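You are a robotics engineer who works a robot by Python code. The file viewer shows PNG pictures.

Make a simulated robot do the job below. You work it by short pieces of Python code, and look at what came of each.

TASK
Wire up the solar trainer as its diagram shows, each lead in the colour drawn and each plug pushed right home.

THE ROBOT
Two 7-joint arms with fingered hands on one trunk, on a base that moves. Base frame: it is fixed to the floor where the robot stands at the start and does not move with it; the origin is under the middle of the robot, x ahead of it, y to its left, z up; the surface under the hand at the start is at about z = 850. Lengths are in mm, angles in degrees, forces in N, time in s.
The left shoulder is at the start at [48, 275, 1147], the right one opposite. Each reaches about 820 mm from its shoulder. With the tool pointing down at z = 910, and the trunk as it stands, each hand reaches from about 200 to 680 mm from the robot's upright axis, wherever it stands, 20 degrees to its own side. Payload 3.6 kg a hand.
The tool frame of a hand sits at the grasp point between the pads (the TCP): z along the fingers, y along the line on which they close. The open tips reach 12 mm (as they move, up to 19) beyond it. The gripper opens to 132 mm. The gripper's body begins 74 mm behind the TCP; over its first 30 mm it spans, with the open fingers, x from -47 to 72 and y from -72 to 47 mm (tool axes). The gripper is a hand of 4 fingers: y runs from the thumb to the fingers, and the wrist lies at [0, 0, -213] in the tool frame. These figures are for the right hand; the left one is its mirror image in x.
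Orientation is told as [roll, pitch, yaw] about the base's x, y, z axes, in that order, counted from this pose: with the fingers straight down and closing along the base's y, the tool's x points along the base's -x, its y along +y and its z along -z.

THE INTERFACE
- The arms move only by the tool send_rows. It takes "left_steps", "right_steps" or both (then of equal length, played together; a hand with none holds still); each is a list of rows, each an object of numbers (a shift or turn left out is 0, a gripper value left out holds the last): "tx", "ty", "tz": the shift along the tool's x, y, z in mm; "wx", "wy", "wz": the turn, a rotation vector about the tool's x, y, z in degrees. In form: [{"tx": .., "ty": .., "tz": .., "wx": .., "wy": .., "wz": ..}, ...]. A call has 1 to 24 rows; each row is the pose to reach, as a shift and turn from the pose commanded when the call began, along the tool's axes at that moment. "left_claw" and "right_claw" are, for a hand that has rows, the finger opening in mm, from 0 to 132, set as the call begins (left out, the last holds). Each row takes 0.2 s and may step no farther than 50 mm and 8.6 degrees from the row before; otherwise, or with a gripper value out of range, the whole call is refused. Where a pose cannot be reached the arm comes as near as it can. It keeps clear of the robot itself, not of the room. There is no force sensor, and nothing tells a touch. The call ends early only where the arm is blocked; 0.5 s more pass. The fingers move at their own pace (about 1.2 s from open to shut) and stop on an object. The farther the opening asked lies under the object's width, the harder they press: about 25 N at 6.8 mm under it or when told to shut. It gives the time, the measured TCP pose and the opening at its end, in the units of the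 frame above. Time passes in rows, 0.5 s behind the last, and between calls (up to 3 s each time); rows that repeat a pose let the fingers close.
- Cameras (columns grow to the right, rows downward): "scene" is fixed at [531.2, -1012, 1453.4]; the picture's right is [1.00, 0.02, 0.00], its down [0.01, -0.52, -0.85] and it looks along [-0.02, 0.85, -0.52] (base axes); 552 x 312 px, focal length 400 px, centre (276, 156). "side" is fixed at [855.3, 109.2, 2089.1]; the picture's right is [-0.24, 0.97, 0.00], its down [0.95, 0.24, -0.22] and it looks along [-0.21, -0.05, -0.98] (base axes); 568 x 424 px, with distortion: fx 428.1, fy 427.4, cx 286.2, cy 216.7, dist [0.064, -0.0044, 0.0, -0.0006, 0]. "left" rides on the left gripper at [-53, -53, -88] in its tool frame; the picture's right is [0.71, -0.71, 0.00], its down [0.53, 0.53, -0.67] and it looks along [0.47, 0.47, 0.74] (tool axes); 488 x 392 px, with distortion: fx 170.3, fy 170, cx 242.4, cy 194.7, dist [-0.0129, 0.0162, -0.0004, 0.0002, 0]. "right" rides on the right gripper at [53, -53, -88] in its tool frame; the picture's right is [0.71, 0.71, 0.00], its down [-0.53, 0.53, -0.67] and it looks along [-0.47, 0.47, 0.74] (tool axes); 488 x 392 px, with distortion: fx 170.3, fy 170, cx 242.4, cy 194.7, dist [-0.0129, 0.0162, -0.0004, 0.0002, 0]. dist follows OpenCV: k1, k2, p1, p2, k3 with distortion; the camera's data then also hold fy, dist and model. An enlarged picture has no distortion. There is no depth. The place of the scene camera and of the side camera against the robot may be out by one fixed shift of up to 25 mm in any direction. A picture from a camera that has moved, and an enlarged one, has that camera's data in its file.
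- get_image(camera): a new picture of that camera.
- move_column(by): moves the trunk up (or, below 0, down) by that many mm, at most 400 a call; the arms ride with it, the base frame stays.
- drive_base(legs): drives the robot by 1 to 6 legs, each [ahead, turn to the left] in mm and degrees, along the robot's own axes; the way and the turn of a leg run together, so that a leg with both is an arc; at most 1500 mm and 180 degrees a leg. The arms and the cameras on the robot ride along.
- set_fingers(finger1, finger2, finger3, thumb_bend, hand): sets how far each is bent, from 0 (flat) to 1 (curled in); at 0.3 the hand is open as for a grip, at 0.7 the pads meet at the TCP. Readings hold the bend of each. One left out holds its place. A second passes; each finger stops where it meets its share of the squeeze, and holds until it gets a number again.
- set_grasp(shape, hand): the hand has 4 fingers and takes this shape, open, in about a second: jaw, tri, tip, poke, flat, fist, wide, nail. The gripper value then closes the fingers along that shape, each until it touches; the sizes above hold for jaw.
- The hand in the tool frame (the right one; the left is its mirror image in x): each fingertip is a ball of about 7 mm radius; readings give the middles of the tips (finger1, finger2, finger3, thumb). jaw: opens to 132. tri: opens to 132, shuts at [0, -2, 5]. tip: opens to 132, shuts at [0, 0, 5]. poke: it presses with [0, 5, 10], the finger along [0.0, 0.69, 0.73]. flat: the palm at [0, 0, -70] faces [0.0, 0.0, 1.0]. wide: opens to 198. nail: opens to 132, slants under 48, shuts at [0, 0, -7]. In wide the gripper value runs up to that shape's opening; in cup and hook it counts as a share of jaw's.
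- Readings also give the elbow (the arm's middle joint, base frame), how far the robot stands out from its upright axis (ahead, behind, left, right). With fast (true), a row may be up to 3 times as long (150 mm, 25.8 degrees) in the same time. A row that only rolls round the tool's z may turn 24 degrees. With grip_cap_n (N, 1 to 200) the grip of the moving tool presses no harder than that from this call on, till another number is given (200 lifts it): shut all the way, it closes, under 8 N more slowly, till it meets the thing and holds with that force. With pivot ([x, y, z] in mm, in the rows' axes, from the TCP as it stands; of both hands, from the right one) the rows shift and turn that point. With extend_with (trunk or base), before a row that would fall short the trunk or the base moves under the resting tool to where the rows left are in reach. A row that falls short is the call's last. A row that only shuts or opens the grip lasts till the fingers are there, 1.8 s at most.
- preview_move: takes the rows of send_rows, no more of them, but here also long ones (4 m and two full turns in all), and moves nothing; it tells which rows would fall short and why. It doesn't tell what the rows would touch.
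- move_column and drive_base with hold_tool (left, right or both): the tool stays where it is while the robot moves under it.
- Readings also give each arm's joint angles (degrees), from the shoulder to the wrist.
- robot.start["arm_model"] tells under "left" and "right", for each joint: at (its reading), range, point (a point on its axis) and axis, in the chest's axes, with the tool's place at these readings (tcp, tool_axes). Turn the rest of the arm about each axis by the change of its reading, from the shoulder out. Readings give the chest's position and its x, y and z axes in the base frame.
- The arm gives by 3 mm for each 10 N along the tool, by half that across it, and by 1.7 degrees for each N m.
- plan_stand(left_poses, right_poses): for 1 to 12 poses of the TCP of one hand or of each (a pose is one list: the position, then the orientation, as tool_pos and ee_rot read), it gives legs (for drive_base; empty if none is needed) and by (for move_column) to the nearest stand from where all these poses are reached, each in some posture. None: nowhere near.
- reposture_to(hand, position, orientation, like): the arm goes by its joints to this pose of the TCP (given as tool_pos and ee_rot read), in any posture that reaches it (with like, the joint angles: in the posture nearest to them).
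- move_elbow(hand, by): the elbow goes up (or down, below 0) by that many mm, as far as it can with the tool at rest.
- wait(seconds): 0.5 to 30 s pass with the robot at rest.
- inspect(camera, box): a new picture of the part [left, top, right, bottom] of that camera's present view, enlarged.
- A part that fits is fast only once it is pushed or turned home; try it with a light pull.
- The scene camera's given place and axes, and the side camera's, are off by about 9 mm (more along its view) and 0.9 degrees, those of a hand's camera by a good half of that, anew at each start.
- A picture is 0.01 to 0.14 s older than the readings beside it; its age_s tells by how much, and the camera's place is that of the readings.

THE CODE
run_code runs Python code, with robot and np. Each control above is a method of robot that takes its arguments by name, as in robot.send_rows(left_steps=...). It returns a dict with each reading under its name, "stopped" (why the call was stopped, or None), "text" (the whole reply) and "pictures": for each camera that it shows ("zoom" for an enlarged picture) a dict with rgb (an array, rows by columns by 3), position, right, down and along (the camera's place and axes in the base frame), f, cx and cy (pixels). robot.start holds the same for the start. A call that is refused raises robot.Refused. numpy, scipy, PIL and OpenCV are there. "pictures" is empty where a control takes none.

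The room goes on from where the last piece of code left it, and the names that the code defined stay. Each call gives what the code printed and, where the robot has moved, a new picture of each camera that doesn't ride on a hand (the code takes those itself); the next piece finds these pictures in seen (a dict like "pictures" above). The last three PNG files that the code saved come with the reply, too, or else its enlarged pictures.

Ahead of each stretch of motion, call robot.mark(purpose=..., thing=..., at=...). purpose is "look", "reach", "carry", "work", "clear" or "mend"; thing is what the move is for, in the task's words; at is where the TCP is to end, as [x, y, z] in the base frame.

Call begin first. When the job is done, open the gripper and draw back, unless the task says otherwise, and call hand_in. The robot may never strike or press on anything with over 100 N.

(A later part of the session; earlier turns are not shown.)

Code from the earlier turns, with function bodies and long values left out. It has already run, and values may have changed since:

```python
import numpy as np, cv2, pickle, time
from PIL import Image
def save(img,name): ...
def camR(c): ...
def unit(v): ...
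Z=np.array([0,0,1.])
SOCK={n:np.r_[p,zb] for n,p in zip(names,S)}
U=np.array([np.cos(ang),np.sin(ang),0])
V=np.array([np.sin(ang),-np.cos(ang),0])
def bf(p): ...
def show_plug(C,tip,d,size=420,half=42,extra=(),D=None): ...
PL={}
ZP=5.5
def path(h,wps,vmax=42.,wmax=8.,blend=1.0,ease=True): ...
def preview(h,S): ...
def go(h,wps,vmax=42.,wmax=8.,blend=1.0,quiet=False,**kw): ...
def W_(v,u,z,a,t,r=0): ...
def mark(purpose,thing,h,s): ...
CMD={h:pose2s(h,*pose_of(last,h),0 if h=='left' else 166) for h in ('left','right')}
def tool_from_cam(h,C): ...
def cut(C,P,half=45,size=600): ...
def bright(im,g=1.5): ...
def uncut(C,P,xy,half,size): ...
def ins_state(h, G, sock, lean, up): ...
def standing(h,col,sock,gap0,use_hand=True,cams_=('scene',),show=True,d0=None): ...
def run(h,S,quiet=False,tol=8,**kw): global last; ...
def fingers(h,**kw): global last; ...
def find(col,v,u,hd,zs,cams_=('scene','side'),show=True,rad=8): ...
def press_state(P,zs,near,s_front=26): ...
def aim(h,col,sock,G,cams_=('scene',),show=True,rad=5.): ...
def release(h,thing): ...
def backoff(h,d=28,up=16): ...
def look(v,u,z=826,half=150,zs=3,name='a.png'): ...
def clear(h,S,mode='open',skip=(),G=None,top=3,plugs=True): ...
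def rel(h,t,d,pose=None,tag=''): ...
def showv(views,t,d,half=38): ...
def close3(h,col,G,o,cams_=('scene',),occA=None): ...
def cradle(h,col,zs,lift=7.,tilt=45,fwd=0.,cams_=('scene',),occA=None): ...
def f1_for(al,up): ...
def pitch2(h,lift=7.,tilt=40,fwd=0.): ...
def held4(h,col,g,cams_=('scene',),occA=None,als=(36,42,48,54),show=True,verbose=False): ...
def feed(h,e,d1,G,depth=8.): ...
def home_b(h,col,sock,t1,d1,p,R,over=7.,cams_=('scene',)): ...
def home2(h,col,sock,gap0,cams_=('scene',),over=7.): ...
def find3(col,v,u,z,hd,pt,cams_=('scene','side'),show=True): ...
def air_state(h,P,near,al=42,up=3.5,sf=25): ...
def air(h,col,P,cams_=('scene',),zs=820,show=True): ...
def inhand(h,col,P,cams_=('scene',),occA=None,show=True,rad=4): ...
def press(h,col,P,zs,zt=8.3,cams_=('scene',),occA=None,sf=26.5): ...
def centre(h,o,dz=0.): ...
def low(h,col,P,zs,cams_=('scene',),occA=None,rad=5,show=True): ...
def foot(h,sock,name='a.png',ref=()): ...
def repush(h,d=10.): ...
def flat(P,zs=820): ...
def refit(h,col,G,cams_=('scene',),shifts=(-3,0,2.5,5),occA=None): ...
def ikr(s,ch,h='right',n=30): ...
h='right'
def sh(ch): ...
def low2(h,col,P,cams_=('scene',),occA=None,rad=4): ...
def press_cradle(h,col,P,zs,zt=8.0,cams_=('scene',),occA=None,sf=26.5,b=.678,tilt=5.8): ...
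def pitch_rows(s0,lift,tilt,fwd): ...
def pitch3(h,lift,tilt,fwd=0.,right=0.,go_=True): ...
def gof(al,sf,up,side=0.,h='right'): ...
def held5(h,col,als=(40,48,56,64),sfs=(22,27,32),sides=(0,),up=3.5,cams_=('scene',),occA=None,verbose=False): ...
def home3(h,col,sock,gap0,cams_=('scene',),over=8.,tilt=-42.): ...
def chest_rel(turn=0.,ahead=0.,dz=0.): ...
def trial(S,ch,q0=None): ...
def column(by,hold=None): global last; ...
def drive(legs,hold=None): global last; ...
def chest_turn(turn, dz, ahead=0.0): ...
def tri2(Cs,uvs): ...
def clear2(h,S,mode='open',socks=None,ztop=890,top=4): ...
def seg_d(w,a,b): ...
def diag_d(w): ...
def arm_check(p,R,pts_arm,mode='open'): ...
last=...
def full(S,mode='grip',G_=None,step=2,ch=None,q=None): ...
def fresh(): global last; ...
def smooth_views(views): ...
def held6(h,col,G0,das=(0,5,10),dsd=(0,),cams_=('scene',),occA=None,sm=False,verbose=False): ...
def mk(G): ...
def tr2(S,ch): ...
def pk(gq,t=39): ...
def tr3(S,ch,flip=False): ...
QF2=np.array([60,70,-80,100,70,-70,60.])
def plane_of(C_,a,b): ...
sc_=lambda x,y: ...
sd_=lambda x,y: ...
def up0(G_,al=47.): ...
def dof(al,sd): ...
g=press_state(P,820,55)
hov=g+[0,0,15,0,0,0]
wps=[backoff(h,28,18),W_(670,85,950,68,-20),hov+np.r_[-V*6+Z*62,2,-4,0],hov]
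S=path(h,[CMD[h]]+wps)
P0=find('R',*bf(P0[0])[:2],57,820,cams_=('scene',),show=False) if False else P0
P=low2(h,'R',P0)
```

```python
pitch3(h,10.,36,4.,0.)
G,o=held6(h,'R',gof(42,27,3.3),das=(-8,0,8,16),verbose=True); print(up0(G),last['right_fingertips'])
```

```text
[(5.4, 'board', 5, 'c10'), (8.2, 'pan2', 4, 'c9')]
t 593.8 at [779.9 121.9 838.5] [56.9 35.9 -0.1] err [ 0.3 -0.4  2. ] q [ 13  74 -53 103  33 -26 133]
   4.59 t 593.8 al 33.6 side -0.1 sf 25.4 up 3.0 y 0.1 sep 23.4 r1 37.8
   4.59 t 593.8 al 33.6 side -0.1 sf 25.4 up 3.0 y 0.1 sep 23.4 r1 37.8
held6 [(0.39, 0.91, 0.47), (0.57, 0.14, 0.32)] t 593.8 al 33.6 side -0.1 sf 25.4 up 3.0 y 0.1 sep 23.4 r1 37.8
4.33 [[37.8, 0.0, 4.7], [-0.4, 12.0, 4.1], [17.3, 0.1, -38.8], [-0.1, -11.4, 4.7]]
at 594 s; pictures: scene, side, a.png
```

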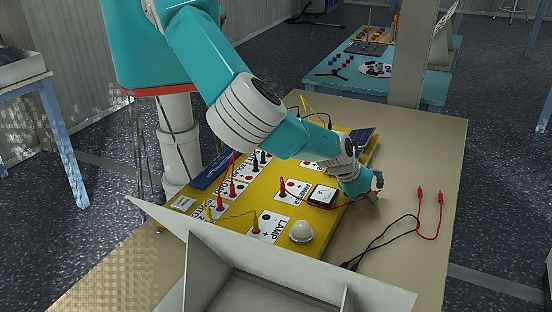

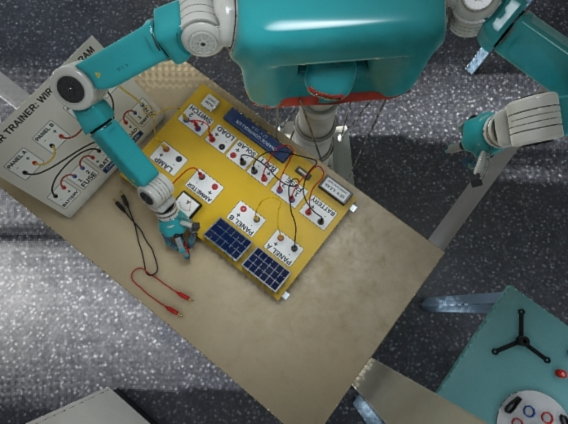

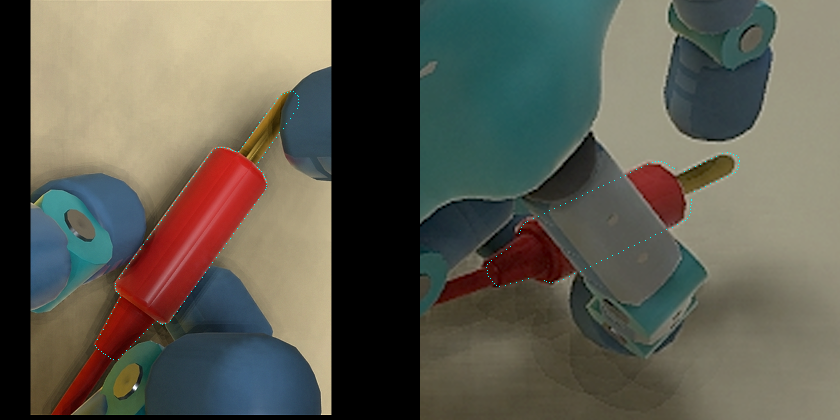

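```python
Gq=gof(45,25,3)
for ln in (-30,-22,-15,-5):
    hq=ins_state(h,Gq,'SOL+',ln,8); a1=hq-[0,0,14,0,0,0]
    print(ln,clear2(h,[a1],'open',['SOL-','LOAD+','AM-'],top=4),'|',clear2(h,[np.r_[SOCK['SOL+']+Z*33,ln,-43,0]],'grip',['SOL-','LOAD+','AM-'],top=3))
def mk(G,ln=-18):
    hs=ins_state(h,G,'SOL+',ln,8)
    return hs,[W_(778,120,892,55,22),W_(695,105,995,36,-8),W_(565,75,1030,4,-35),W_(485,56,970,ln+2,-43),hs+[0,0,22,0,0,0],hs]
hs,wps=mk(Gq); S=path(h,[CMD[h]]+wps); o_=full(S,G_=Gq,step=2); print(len(S),preview(h,S+[hs-[0,0,20,0,0,0]]))
```

```text
-30 [(4.1, 'AM- cable', 'cam'), (9.4, 'SOL-', 'c11'), (12.8, 'SOL- cable', 'c11'), (17.3, 'AM-', 'cam')] | [(3.7, 'AM- cable', 'cam'), (15.4, 'SOL-', 'c11'), (18.7, 'AM-', 'cam')]
-22 [(7.3, 'SOL-', 'c11'), (10.0, 'SOL- cable', 'c11'), (16.5, 'AM- cable', 'body-100'), (23.8, 'LOAD+ cable', 'c3')] | [(13.2, 'SOL-', 'c11'), (16.0, 'SOL- cable', 'c11'), (16.7, 'AM- cable', 'body-100')]
-15 [(5.3, 'SOL-', 'c11'), (7.1, 'SOL- cable', 'c11'), (15.6, 'AM- cable', 'body-100'), (26.3, 'LOAD+ cable', 'c3')] | [(10.9, 'SOL-', 'c11'), (13.0, 'SOL- cable', 'c10'), (15.7, 'AM- cable', 'body-100')]
-5 [(2.3, 'SOL- cable', 'c10'), (2.6, 'SOL-', 'c11'), (17.6, 'AM- cable', 'body-100'), (32.1, 'LOAD+ cable', 'c3')] | [(7.6, 'SOL-', 'c10'), (8.9, 'SOL- cable', 'c10'), (17.8, 'AM- cable', 'body-100')]
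rows 17 max err 0.0 min margin 3
[779 122 852] [56. 32.] [ 16  76 -53 105  41 -31 128] 0.0 [157. 124.] [ 639 -205 1196]
[763 117 908] [52. 17.] [ 26  80 -53 112  61 -53 126] 0.0 [199. 159.] [ 660 -190 1234]
[728 111 955] [43.  4.] [ 34  80 -50 117  74 -73 134] 0.0 [221. 180.] [ 671 -174 1249]
[688 103 994] [34. -9.] [ 41  80 -52 118  88 -85 143] 0.0 [203. 201.] [ 680 -160 1263]
[ 640   92 1010] [ 22. -19.] [ 45  83 -57 120 100 -86 155] 0.0 [170. 211.] [ 681 -161 1280]
[ 591   81 1022] [ 10. -30.] [ 48  88 -64 124 112 -79 163] 0.0 [128. 219.] [ 674 -174 1303]
[ 537   68 1008] [ -3. -38.] [ 47  93 -74 130 119 -65 168] 0.0 [ 76. 217.] [ 662 -194 1318]
[486  57 951] [-16. -43.] [ 43  92 -89 132 116 -44 168] 0.0 [ 31. 199.] [ 658 -200 1300]
[477  56 899] [-18. -45.] [ 44  85 -99 125 118 -36 162] 0.0 [ 28. 190.] [ 671 -179 1268]
[477  56 899] [-18. -45.] [ 44  85 -99 125 118 -36 162] 0.0 [ 28. 190.] [ 671 -179 1268]
min loop/diag [ 28. 124.] [(8.0, 'board', 15, 'pin'), (13.1, 'SOL-', 15, 'c11'), (24.6, 'pan2', 0, 'c10')]
17 every row is in reach
at 594 s; pictures: scene, side
```

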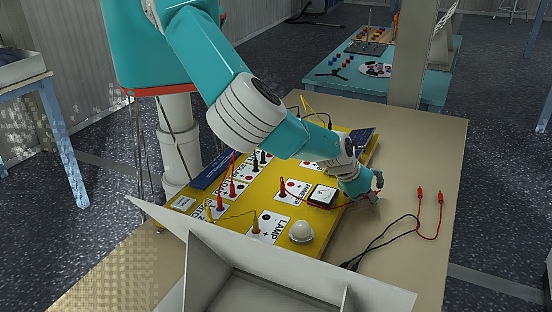

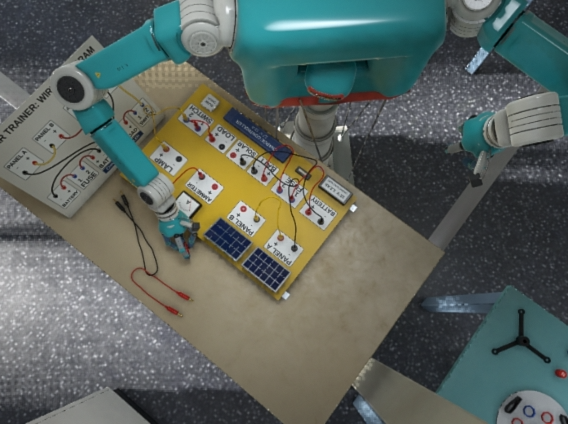

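```python
def mk(G,ln=-15):
    hs=ins_state(h,G,'SOL+',ln,8)
    return hs,[W_(778,120,892,55,22),W_(695,105,995,40,-8),W_(565,72,1030,14,-36),W_(486,54,972,-6,-43),hs+[0,0,24,2,0,0],hs]
fingers(h,finger1=.610); G,o=held6(h,'R',G,das=(6,12)); i0=np.array(Image.open('a.png')); print(up0(G))
assert o['up']>.2 and o['sf']>20
fingers(h,finger2=.683,thumb_bend=.683); G,o=held6(h,'R',G,das=(0,4),dsd=(0,-4)); save(np.vstack([i0,np.array(Image.open('a.png'))]),'b.png'); print(up0(G))
hs,wps=mk(G)
if 0<up0(G)<5.3:
    mark('carry','red lead to SOLAR +',h,hs); go(h,wps); print(last['right_fingertips'])
    e,d1,G,views=aim(h,'R','SOL+',G); _=rel(h,SOCK['SOL+']+e,d1)
    look(530,30,z=900,half=110,zs=4,name='c.png')
```

```text
t 595.1 f1 r 22.2 z 4.6 | f2 12.0 z 4.1 | th -11.4 z 4.7 [0.61, 0.67, 1.0, 0.67]
held6 [(0.61, 0.35, 0.17), (0.19, 0.17, 0.29)] t 595.1 al 39.1 side -0.5 sf 25.2 up 0.3 y 0.4 sep 23.4 r1 22.2
2.1
t 596.5 f1 r 22.2 z 4.6 | f2 9.7 z 7.0 | th -11.1 z 5.9 [0.61, 0.67, 1.0, 0.68]
held6 [(0.73, 0.56, 0.6), (0.45, 0.11, 0.53)] t 596.5 al 38.7 side -2.7 sf 24.2 up 1.3 y 0.9 sep 20.8 r1 22.2
0.87
t 600.3 at [477.7  55.5 899.9] [-15.1 -51.3  -2.8] err [-1.7 -0.2  0.9] q [ 18  79 -65 118 116 -56 164]
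[[22.2, 0.1, 4.6], [-0.4, 9.9, 6.2], [17.3, 0.1, -38.8], [-0.1, -11.5, 5.5]]
t 600.3 pnp [-0.4  0.2 -0.2] 5 | tip-socket [-1.68 -0.44  8.64] lean [-6.  -1.4] [(0.75, 0.39, 0.93), (0.62, 0.05, 0.11)] | in hand [32.4 -1.3 30.9] shift [-0.   0.4  0.3] off [ 3.5 -0.6 -3.5]
 t 600.3 al 44.1 side 0.1 sf 24.9 up 5.1 y -0.8 sep 21.4 r1 22.2
at 600 s; pictures: scene, side, b.png, a.png, c.png
```

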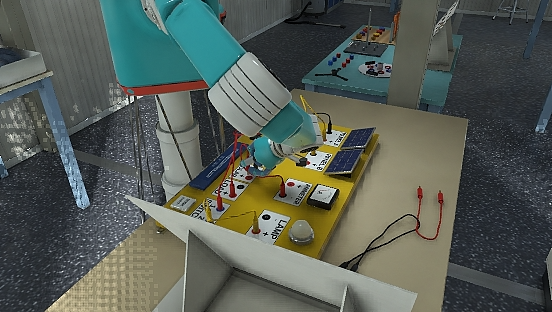

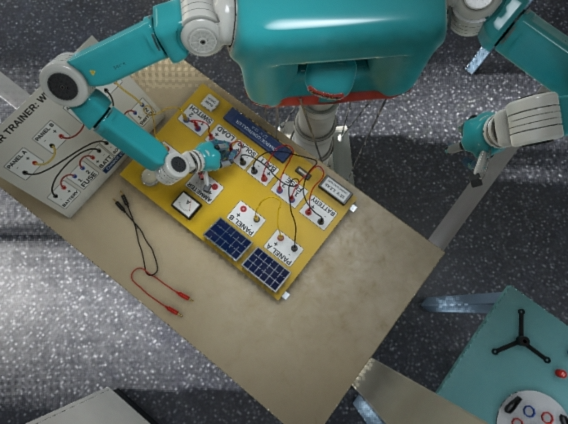

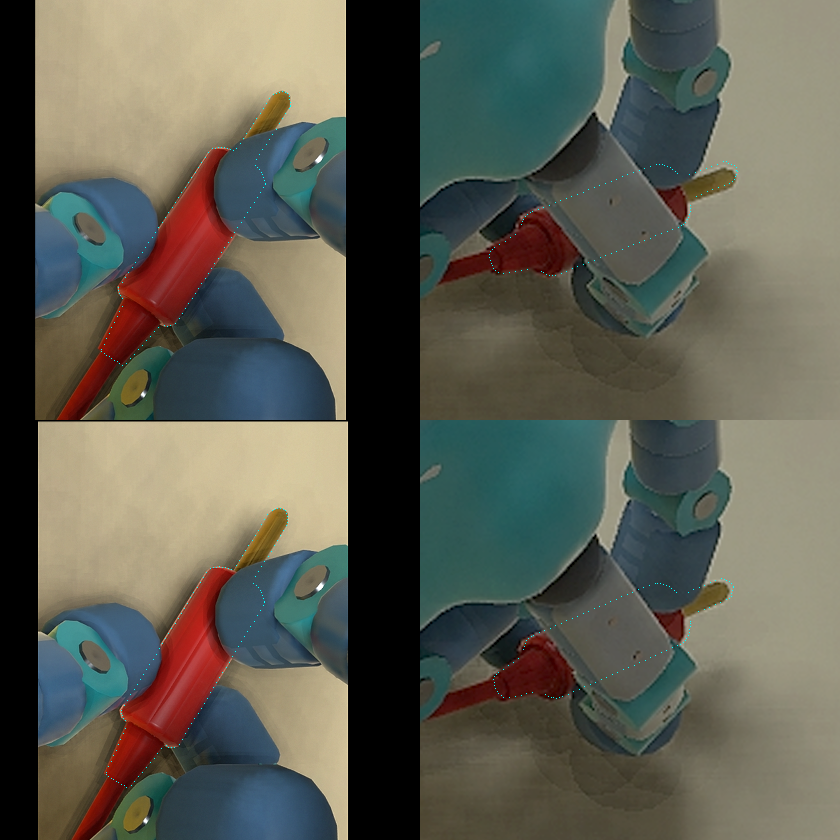

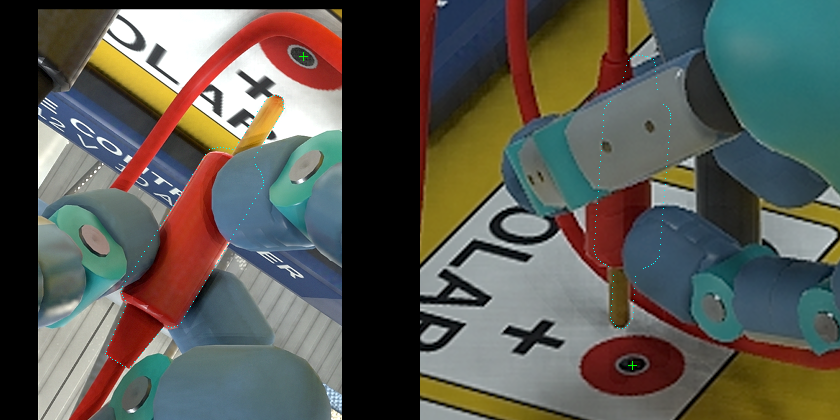

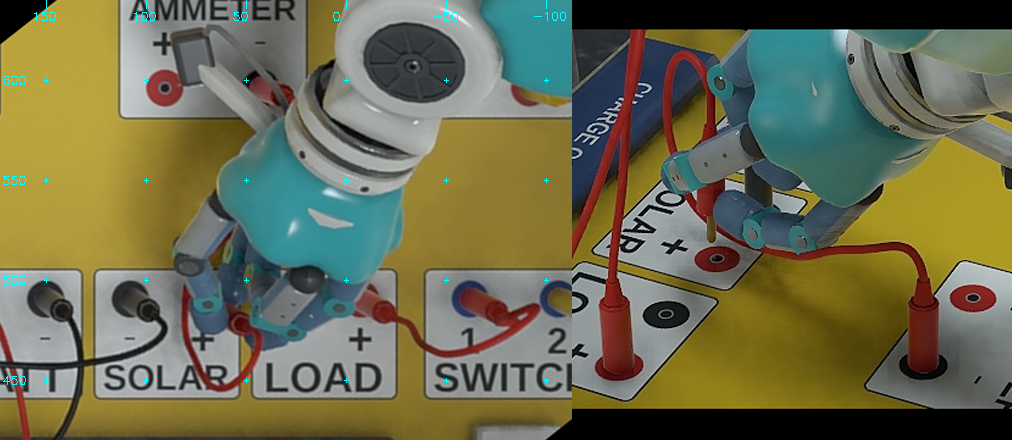

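```python
cc_=SOCK['SOL+']+Z*36
save(bright(np.hstack([cut(C_,cc_,42,700) for C_ in views]),1.35),'a.png')
```

```text
at 600 s; pictures: a.png
```

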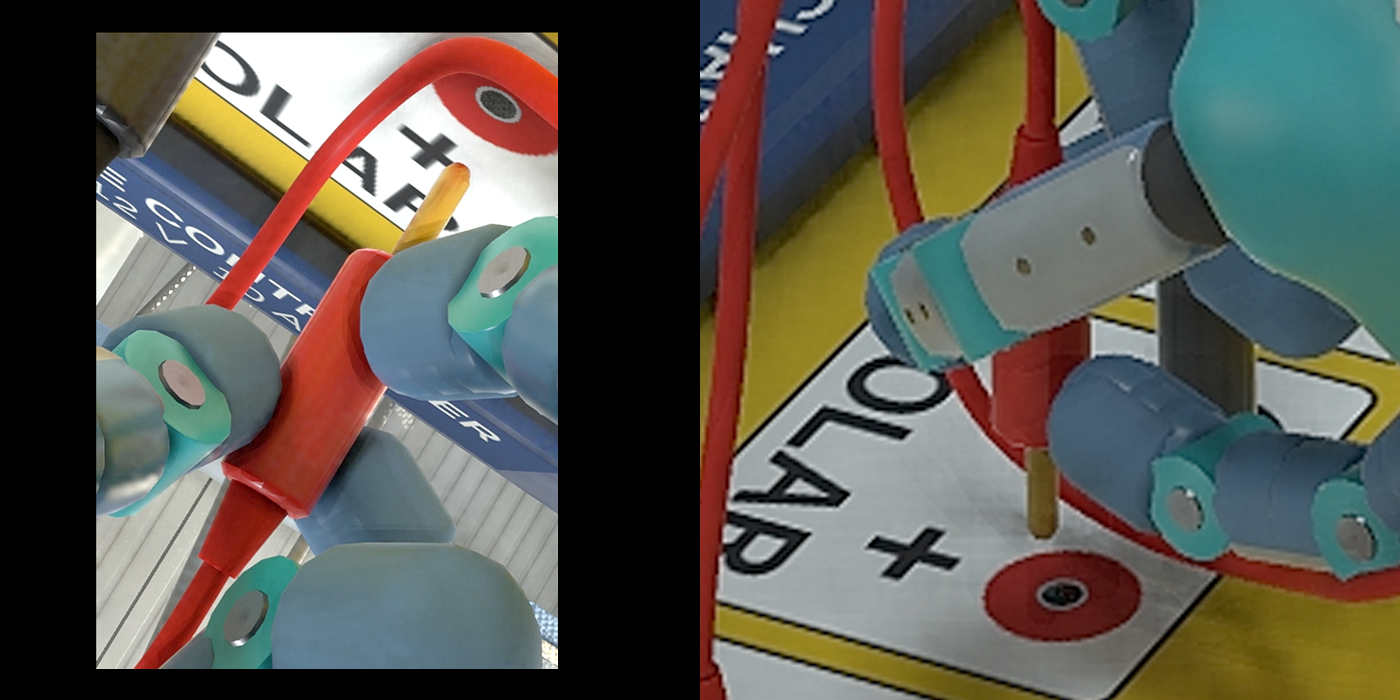

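```python
def triv(views,c,pts,half,size):
    A_=np.zeros((3,3)); b_=np.zeros(3); Ms=[]
    for C_,xy in zip(views,pts):
        uv=uncut(C_,c,xy,half,size); Rc=camR(C_); r=unit(Rc@np.array([(uv[0]-C_['cx'])/C_['f'],(uv[1]-C_['cy'])/C_['f'],1.])); M=np.eye(3)-np.outer(r,r); A_+=M; b_+=M@C_['position']; Ms.append(M)
    x=np.linalg.solve(A_,b_); return x,[round(float(np.linalg.norm(M@(x-C_['position']))),2) for M,C_ in zip(Ms,views)]
a_,ra=triv(views,cc_,[(456,177),(342,524)],42,700); b_,rb=triv(views,cc_,[(218,563),(339,135)],42,700)
d2=unit(a_-b_); t2=a_+d2*2; print(ra,rb,np.linalg.norm(a_-b_),'tip',bf(t2-SOCK['SOL+']),'lean',np.degrees(bf(d2)[:2]))
save(bright(np.hstack([show_plug(C_,t2,d2,size=480,half=38,extra=[SOCK['SOL+']]) for C_ in views]),1.2),'a.png')
p,R=tool_from_cam(h,views[0]); Gm=(R.T@(t2-p),R.T@d2); _=rel(h,t2,d2,pose=(p,R))
```

```text
[0.2, 0.2] [0.14, 0.14] 56.027100203578584 tip [-2.1  -0.4   8.06] lean [-1.82 -0.63]
 t 600.3 al 40.5 side -1.6 sf 25.7 up 1.8 y 0.7 sep 21.4 r1 22.2
at 600 s; pictures: a.png
```

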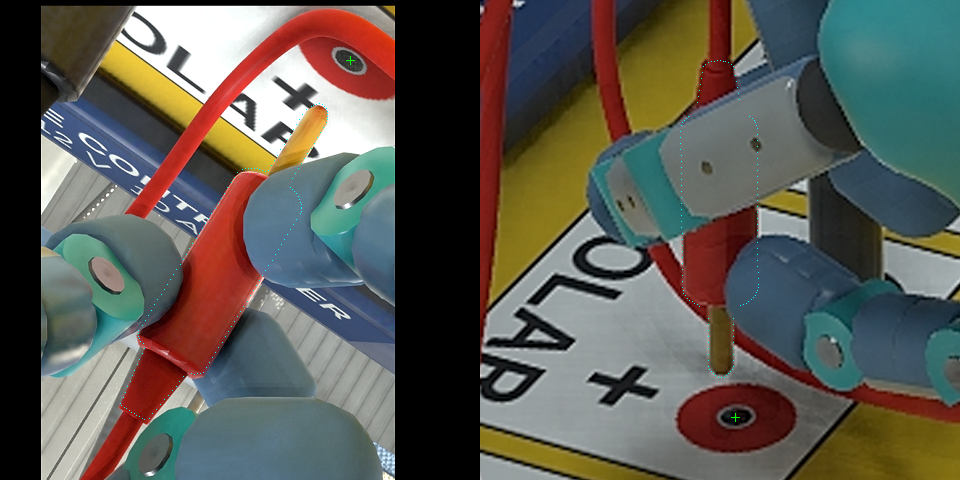

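```python
G=Gm; e=t2-SOCK['SOL+']; d1=d2
mark('work','red plug into SOLAR +',h,CMD[h]-[0,0,15,0,0,0])
feed(h,e,d1,G,depth=7.2); t1,d1,gap,_=standing(h,'R','SOL+',10.5)
```

```text
t 601.6 at [480.4  56.5 885.4] [-15.2 -49.6  -1.4] err [0.2 1.  1.7] q [ 17  78 -66 117 114 -54 163]
t 601.6 SOL+ gap 11.50 lean [ 1.78 -0.83] [(0.43, 0.31, 0.56), (0.18, 0.23, 0.71)] pinch rel. socket [-0.31 -0.18 35.94]
at 602 s; pictures: scene, side, a.png
```

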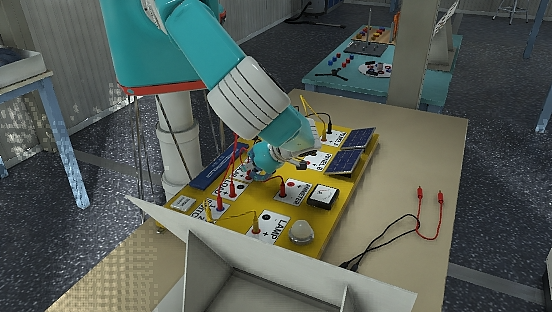

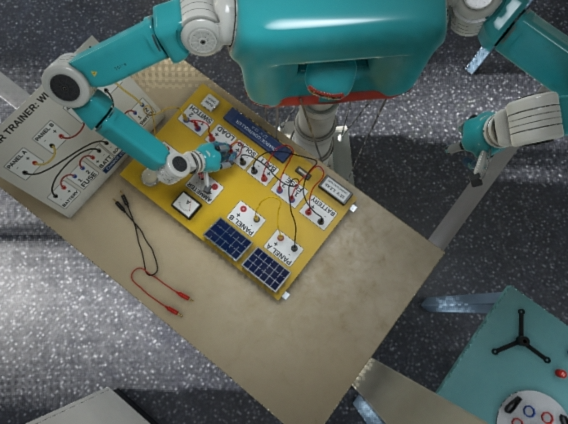

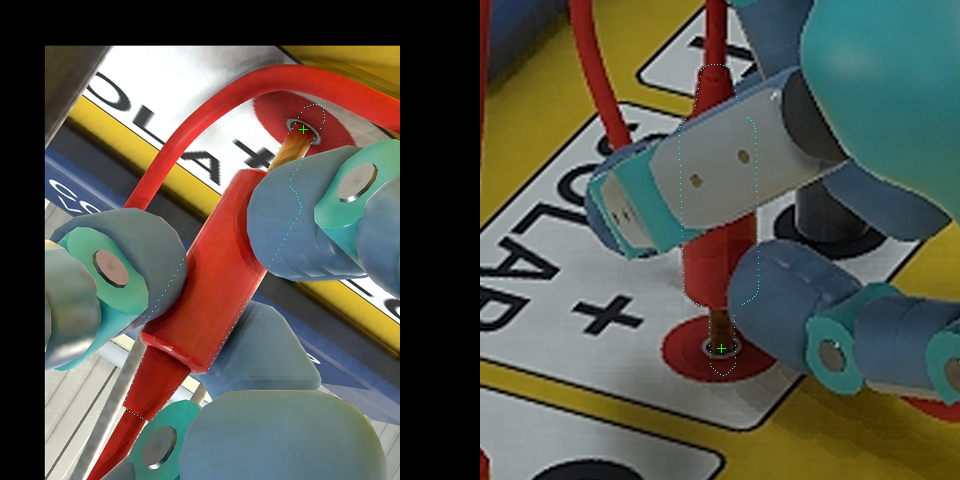

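```python
def home3(h,col,sock,gap0,cams_=('scene',),over=8.5,tilt=-43.,op=.648):
    fingers(h,finger1=.57,finger2=op,thumb_bend=op)
    t1,d1,gap,(p,R)=standing(h,col,sock,gap0,cams_=cams_)
    assert 3<gap<12.5 and abs(d1[2])>.99, 'plug not standing'
    pc=p+R[:,2]*ZP; top=t1-d1*(48+6.8); top[:2]=top[:2]*.6+SOCK[sock][:2]*.4
    s0=CMD[h].copy(); s1=s0.copy(); s1[:3]+=top-pc+Z*.6; s1[5]=0
    if abs(s1[4]-tilt)>2: s1[4]=tilt
    if abs(s0[4]-s1[4])>7.5:
        D=s1-s0; S=[s0+np.r_[D[:3]*a,D[3:]*b] for a,b in ((.12,.25),(.4,.6),(.75,.87),(1,1))]
    else:
        a=s0*.5+s1*.5; a[5]=s0[5]*.6; S=[a,s1]
    pv=preview(h,S+[s1-[0,0,22,0,0,0]]); assert 'every row' in pv, pv
    run(h,S,quiet=True)
    t1,d1,gap,(p,R)=standing(h,col,sock,gap,cams_=cams_,d0=d1); i0=np.array(Image.open('a.png'))
    assert 3<gap<12.5 and abs(d1[2])>.99, 'plug not standing'
    gap=home_b(h,col,sock,t1,d1,p,R,over,cams_); i1=np.array(Image.open('a.png'))
    save(cv2.resize(np.vstack([i0,i1]),None,fx=.75,fy=.75,interpolation=cv2.INTER_AREA),'a.png')
    return gap
gap=home3(h,'R','SOL+',gap,tilt=-44.,op=.652); foot(h,'SOL+','b.png')
```

```text
t 602.5 f1 r 28.8 z 5.0 | f2 15.0 z 4.9 | th -16.0 z 4.8 [0.57, 0.65, 1.0, 0.64]
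t 602.5 SOL+ gap 11.37 lean [ 3.81 -1.28] [(0.31, 0.54, 0.45), (0.1, 0.36, 0.53)] pinch rel. socket [-0.36 -0.04 35.1 ]
t 603.4 SOL+ gap 11.31 lean [ 3.31 -1.33] [(0.28, 0.69, 0.59), (0.24, 0.73, 0.0)] pinch rel. socket [ 1.9  -1.59 50.26]
tips off the shoulder place [-1.1  -0.44  0.23]
t 604.3 f1 r 28.8 z 5.0 | f2 8.1 z 5.2 | th -7.6 z 4.7 [0.56, 0.69, 1.0, 0.69]
t 606.7 at [479.1  56.1 887.3] [-15.1 -43.9  -0.3] err [-1.7 -0.3 -0.3] q [ 18  81 -66 123 106 -50 170]
t 606.7 SOL+ gap -3.36 lean [2.35 0.08] [(0.01, 0.48, 0.1), (0.05, 0.59, 0.0)] pinch rel. socket [ 0.02 -0.35 37.85]
at 607 s; pictures: scene, side, a.png, b.png
```

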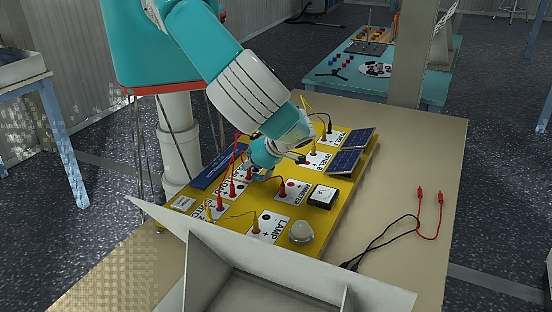

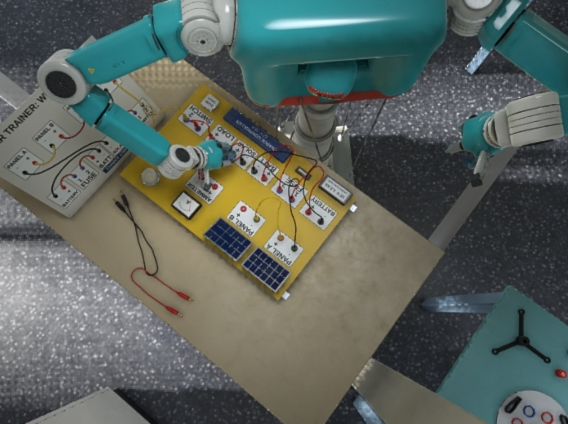

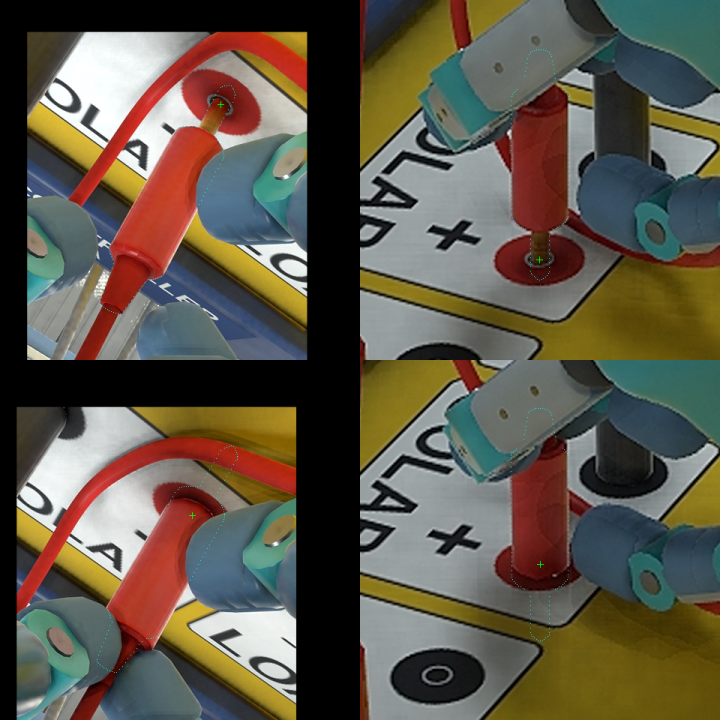

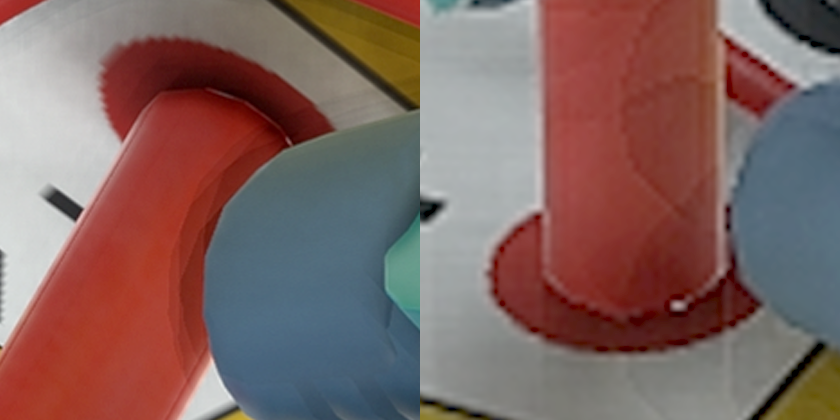

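```python
look(870,60,826,170,zs=4,name='c.png')
PL['R3a']=find('R',883,243,107,820); PL['R3b']=find('R',932,241,107,820,show=False)
P=flat(PL['R3a']); g=press_state(P,820,100); hov=g+[0,0,15,0,0,0]
for dz in (-30,-45,-60):
    ch=chest_rel(0,0,dz); e_,m_,o_=trial(pk(g,40),ch,QF2); out=['R3a E%.0f m%.0f %s %s'%(e_,m_,o_[1][0].round(),o_[-1][0].round())]
    e_,m_,o_=trial(pk(W_(830,147,828.7,17,5),38),ch,np.array([60,70,-80,100,70,-70,140.])); out.append('2nd E%.0f m%.0f'%(e_,m_))
    for sk,ln in (('AM+',75),('PB+',-18)):
        hq=ins_state(h,gof(46,25,3),sk,ln,8); e_,m_,o_=trial([hq+[0,0,25,0,0,0],hq-[0,0,14,0,0,0]],ch,np.array([60,70,-80,100,100,-70,130.])); out.append('%s E%.0f m%.0f'%(sk,e_,m_))
    print(dz,' | '.join(out))
```

```text
found tip [885.85 240.75 826.05] heading 99.8 pitch -0.1 mid z 826.1 [(1.0, 1.0, 0.62), (0.65, 0.96, 0.95)]
found tip [936.11 242.64 826.05] heading 98.9 pitch -0.2 mid z 826.2 [(1.0, 1.0, 0.62), (0.58, 1.0, 0.89)]
-30 R3a E0 m35 [ 55.  47. -67.  42.  89. -65.  34.] [ 39.  49. -40.  37. 113. -62.   1.] | 2nd E0 m15 | AM+ E0 m26 | PB+ E0 m12
-45 R3a E0 m40 [ 56.  49. -68.  46.  90. -66.  36.] [ 39.  52. -41.  42. 114. -61.   5.] | 2nd E0 m14 | AM+ E0 m26 | PB+ E0 m11
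-60 R3a E0 m44 [ 56.  52. -68.  49.  90. -67.  38.] [ 38.  55. -42.  46. 115. -60.   7.] | 2nd E0 m12 | AM+ E0 m25 | PB+ E0 m10
at 607 s; pictures: c.png, b.png
```

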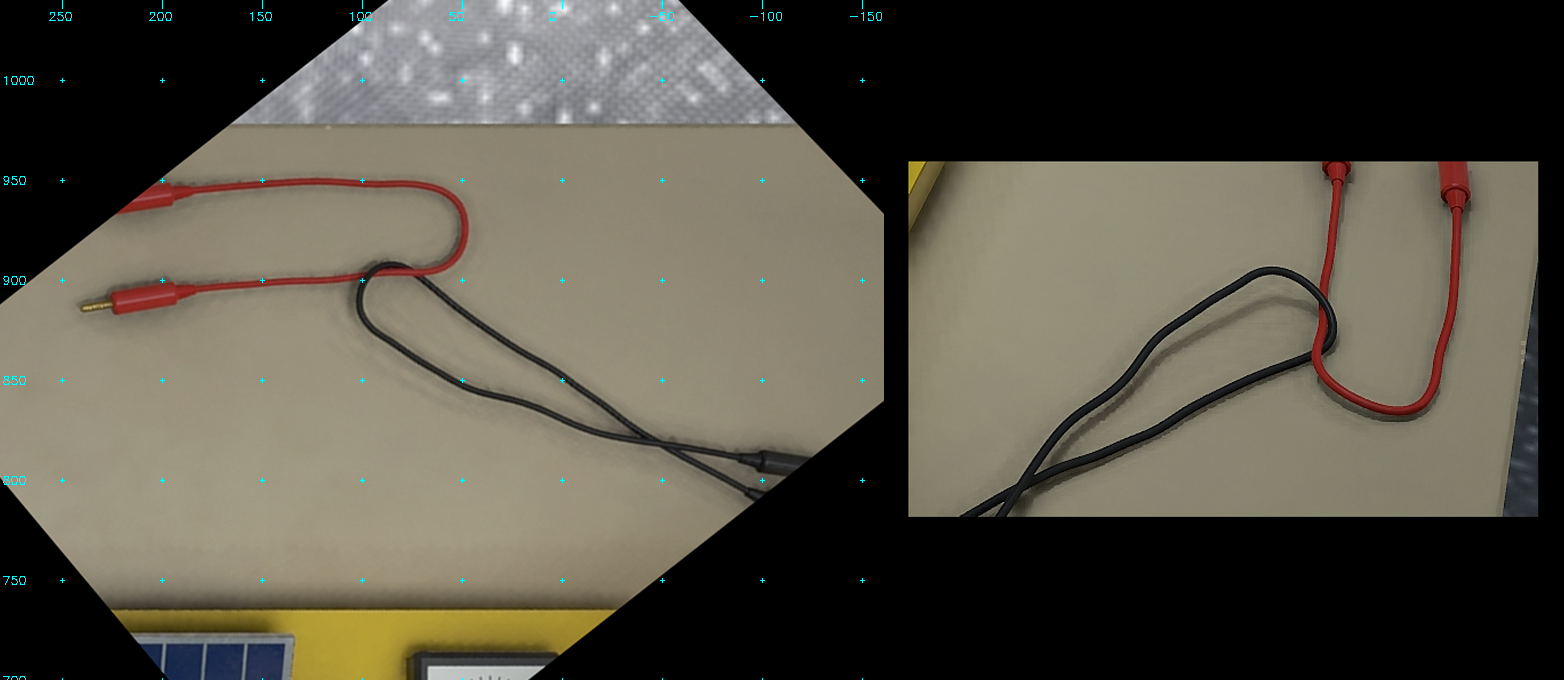

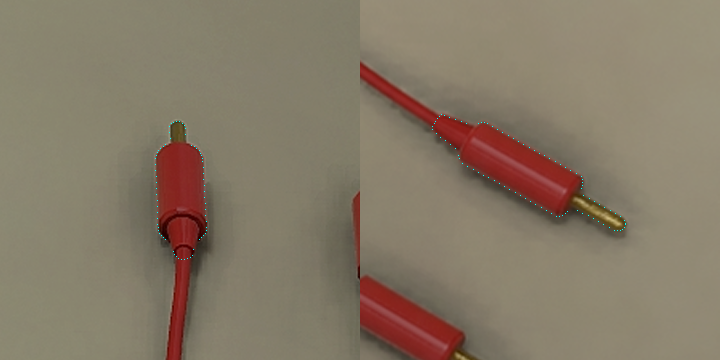

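```python
up1=hov+[0,0,42,0,0,0]
wps=[backoff(h,30,22),W_(580,85,1000,15,-28),W_(760,160,975,62,-6),up1+np.r_[-V*14+Z*18,-6,-1,0],up1]
S=path(h,[CMD[h]]+wps,wmax=8.4); o_=full(S,'open',step=3); print(clear2(h,S[1:],'open',['AM-','PB-','SOL-'],top=3)); pv=preview(h,S); print(len(S),pv); assert 'every row' in pv
release(h,'red plug in SOLAR +')
mark('reach','red lead for PANEL B + to AMMETER +',h,hov)
run(h,S); column(-42)
P=low(h,'R',P,820,cams_=())
standing(h,'R','SOL+',0.3,use_hand=False,show=False); foot(None,'SOL+','b.png',ref=('AM-','SW2','LAMP+'))
```

```text
rows 17 max err 0.0 min margin 4
[496  54 901] [-14. -42.] [ 23  84 -70 123 108 -51 168] 0.0 [ 31. 150.] [ 648 -208 1242]
[560  75 974] [  7. -32.] [ 48  86 -75 125 108 -68 166] 0.0 [ 97. 214.] [ 676 -169 1293]
[633 107 993] [ 29. -22.] [ 62  80 -80 117 102 -78 150] 0.0 [173. 256.] [ 696 -122 1305]
[718 143 981] [ 51. -11.] [ 66  74 -82 105  93 -78 125] 0.0 [252. 278.] [ 705  -91 1301]
[804 175 948] [74. -2.] [ 64  68 -81  87  89 -70  91] 0.0 [271. 284.] [ 709  -66 1276]
[884 198 894] [97.  4.] [ 59  55 -76  55  94 -64  45] 0.0 [228. 302.] [ 703  -14 1223]
[893 199 886] [100.   5.] [ 59  52 -75  48  95 -64  38] 0.0 [219. 308.] [ 700   -2 1213]
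min loop/diag [ 31. 150.] [(23.2, 'AM-', 0, 'c1'), (45.4, 'SOL+', 0, 'c5'), (48.0, 'board', 0, 'c2')]
[(14.8, 'AM- cable', 'c1'), (28.3, 'AM-', 'c1'), (43.1, 'SOL- cable', 'c11')]
17 every row is in reach
t 607.8 f1 r 38.3 z 4.8 | f2 17.3 z 5.5 | th -17.2 z 4.9 [0.51, 0.64, 1.0, 0.64]
t 611.6 at [892.8 200.  886.1] [99.7  5.2  0.1] err [-0.2  0.6  0.4] q [ 54  51 -61  50  84 -70  38]
column None [-519.0, 156.0] [ 184.28  157.08 1243.1 ] 612.7
left [  0.2   0.6 -39.4] [-0.1  0.   0. ] [ 76.  60. -35. 116. -57. 115.  15.]
right [ -1.1  -0.8 -41. ] [-0.  -0.1  0. ] [ 45.  44. -33.  50.  63. -81.  36.]
low [(0.59, 0.84, 0.53)] moved [-0.2  0.1  0.2] t 612.7 al 5.0 side 0.1 sf 26.1 up -19.3 y 0.9 sep 34.5 r1 38.3
   pin y at finger 1: 1.1
t 612.7 SOL+ gap 0.42 lean [ 1.04 -0.02] [(0.09, 0.73, 0.71)] pinch rel. socket [411.66 143.98  -4.84]
at 613 s; pictures: scene, side, a.png, b.png
```

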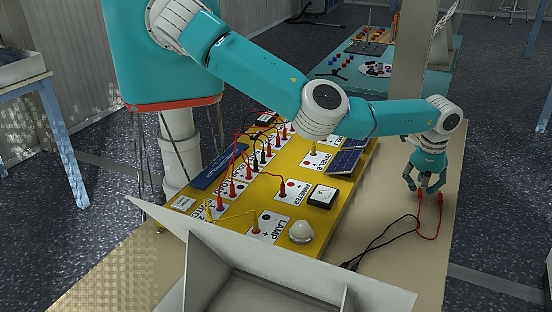

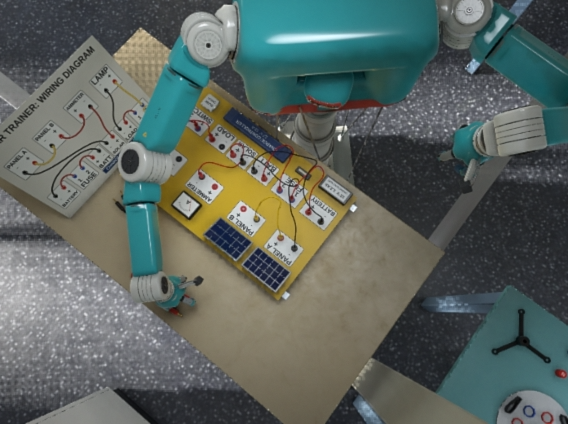

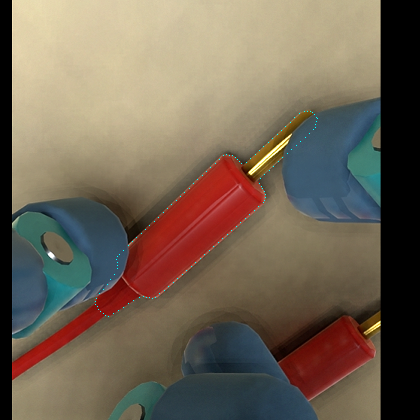

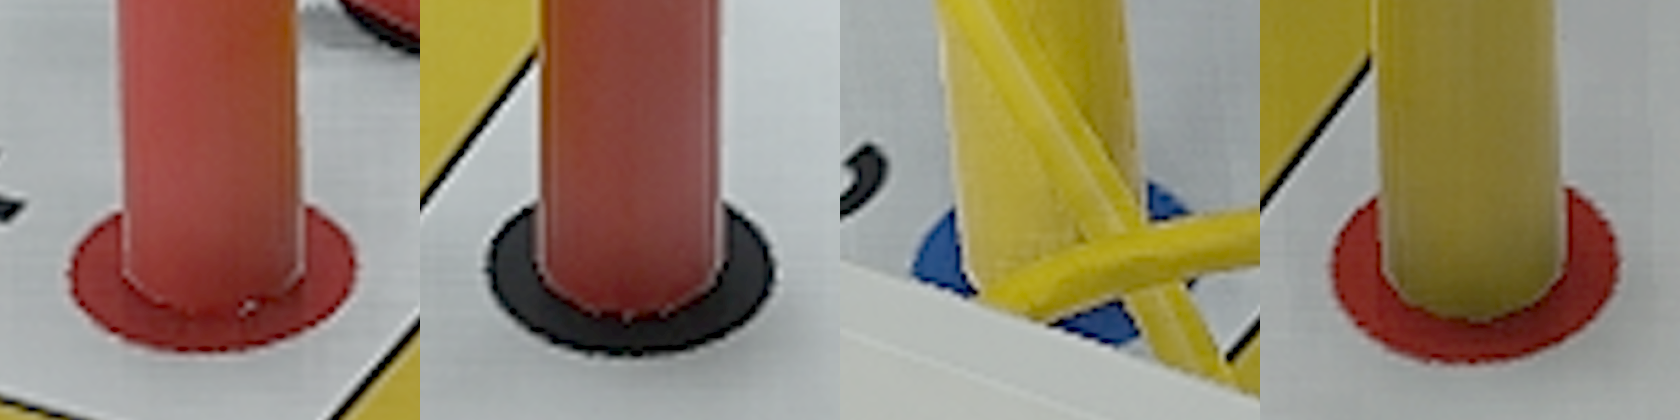

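```python
S2=[g]+pitch_rows(g,6,40,0); o_=full(S2,'cradle',step=3); print(preview(h,S2))
G,o=press_cradle(h,'R',P,820,zt=8.0,sf=26.8,cams_=())
print(last['right_fingertips'],last['right_bend'])
if o['up']>1.8 and abs(o['y'])<1.8 and o['sep']<25.5 and o['al']>15:
    save(np.array(Image.open('a.png')),'b.png')
    pitch2(h,6.,40); G,o=held6(h,'R',gof(38,o['sf'],3.3),das=(-5,0,7),cams_=()); print(up0(G),last['right_fingertips'])
```

```text
rows 7 max err 0.0 min margin 37
[893 199 829] [100.   5.] [ 46  42 -35  45  63 -78  34] 0.0 [140. 259.] [ 676    2 1108]
[893 199 833] [100.  22.] [ 39  46 -26  49  76 -71  24] 0.0 [128. 216.] [ 671  -39 1094]
[893 199 835] [100.  40.] [ 34  44 -16  41  90 -70   6] 0.0 [112. 200.] [ 660  -49 1079]
[893 199 835] [100.  40.] [ 34  44 -16  41  90 -70   6] 0.0 [112. 200.] [ 660  -49 1079]
min loop/diag [112. 200.] [(3.5, 'table', 0, 'c5'), (105.5, 'pan2', 0, 'cam'), (112.0, 'board', 0, 'cam')]
every row is in reach
t 613.8 at [894.3 199.7 829. ] [99.8  5.7 -0.2] err [1.3 1.7 1.4] q [ 45  43 -33  47  62 -78  34]
t 615.1 f1 r 38.3 z 4.8 | f2 12.5 z 4.9 | th -12.7 z 4.4 [0.51, 0.67, 1.0, 0.67]
pressed(14) [(0.28, 0.83, 1.0)] t 615.1 al 21.2 side 0.2 sf 26.2 up 3.7 y 0.7 sep 25.2 r1 38.3
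[[38.3, 0.1, 4.8], [0.7, 12.5, 4.9], [17.3, 0.1, -38.8], [-0.2, -12.7, 4.4]] [0.51, 0.67, 1.0, 0.67]
t 617.0 at [895.  197.1 835. ] [99.8 40.4 -0.1] err [ 2.  -0.9  1.3] q [ 34  43 -12  42  88 -71   6]
held6 [(0.74, 0.7, 0.76)] t 617.0 al 49.3 side 5.5 sf 28.7 up -4.4 y -1.3 sep 25.2 r1 36.9
-6.97 [[36.9, -0.1, 6.0], [0.7, 12.5, 4.9], [17.3, 0.1, -38.8], [-0.2, -12.7, 4.4]]
at 617 s; pictures: scene, side, b.png, a.png
```

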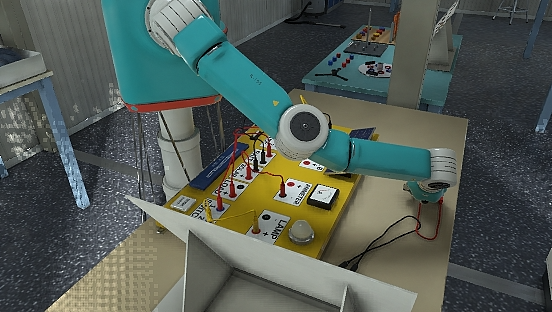

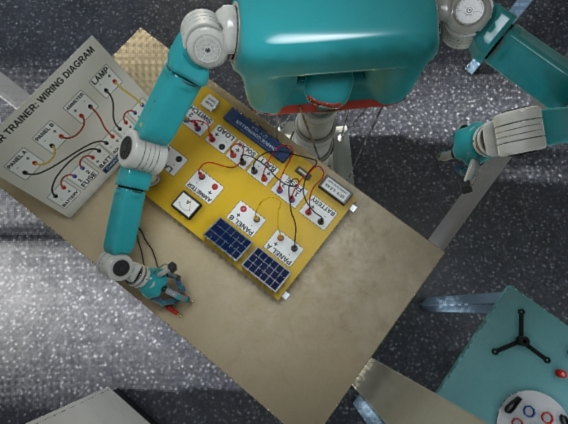

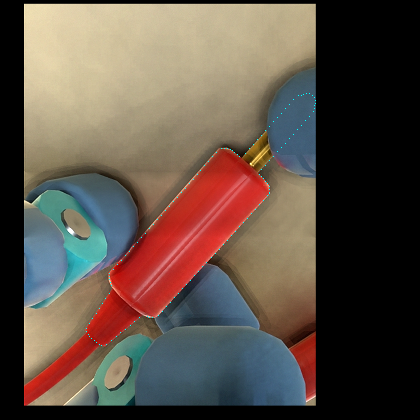

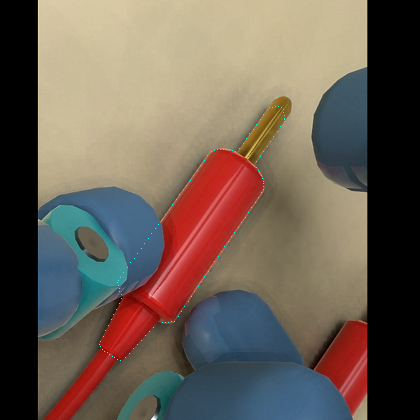

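```python
mark('mend','red lead for PANEL B + to AMMETER +',h,g)
fingers(h,finger2=.645,thumb_bend=.645)
hov=g+[0,0,12,0,0,0]; s0=CMD[h].copy(); run(h,[s0+np.r_[(hov-s0)[:3]*a,(hov-s0)[3:]*b] for a,b in ((.3,.1),(.6,.3),(.85,.52),(1,.74),(1,.91),(1,1))])
P=low(h,'R',P,820,cams_=('scene',),rad=7); print(bf(P[0]),np.degrees(np.arctan2(P[1]@U,P[1]@V)))
```

```text
t 618.1 f1 r 36.9 z 6.0 | f2 16.5 z 4.8 | th -16.4 z 5.8 [0.51, 0.65, 1.0, 0.64]
t 619.7 at [893.8 200.7 839.8] [99.4  5.2 -0.1] err [ 0.8  1.3 -0.9] q [ 45  43 -33  49  62 -80  35]
low [(0.4, 0.87, 0.67)] moved [ 2.3  0.9 -0.1] t 619.7 al 4.9 side 1.3 sf 25.0 up -14.2 y -0.1 sep 32.9 r1 36.9
   pin y at finger 1: 0.7
[887.9  241.75 826.12] 98.09764466239028
at 620 s; pictures: scene, side, a.png
```

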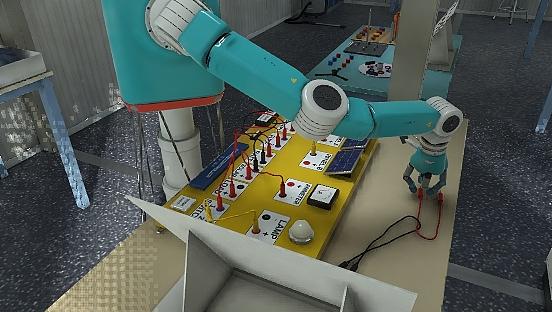

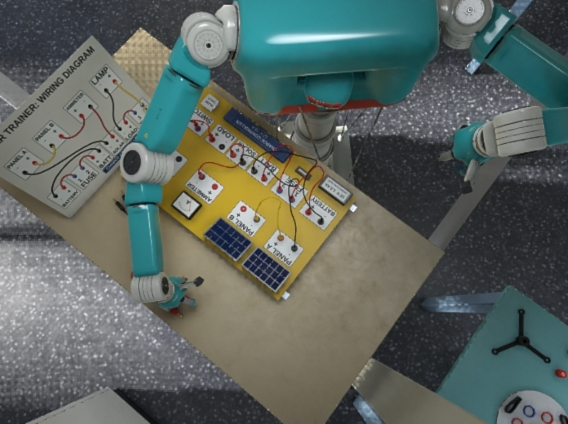

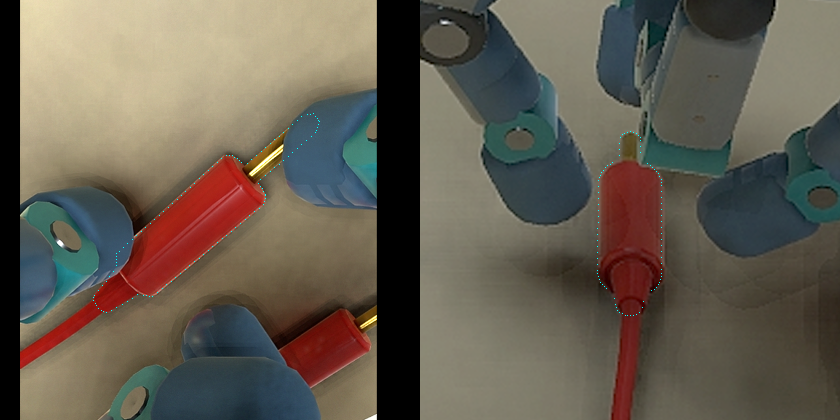

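```python
G,o=press_cradle(h,'R',P,820,zt=7.3,sf=27.,cams_=('scene',),b=.6795)
print(last['right_fingertips'],last['right_bend'],up0(G,20))
```

```text
t 620.7 at [893.3 199.7 828.2] [98.2  5.7  0.1] err [0.1 1.9 0.2] q [ 45  42 -32  47  62 -78  35]
t 622.2 f1 r 38.9 z 3.9 | f2 12.4 z 5.3 | th -11.8 z 5.0 [0.51, 0.67, 1.0, 0.67]
pressed(14) [(0.27, 0.82, 0.93), (0.0, 0.29, 0.0)] t 622.2 al 19.0 side 1.6 sf 27.0 up 3.7 y 0.3 sep 24.2 r1 38.9
[[38.9, -0.1, 3.9], [-0.2, 12.4, 5.3], [17.3, 0.1, -38.8], [0.1, -11.8, 5.0]] [0.51, 0.67, 1.0, 0.67] 4.58
at 622 s; pictures: scene, side, a.png
```

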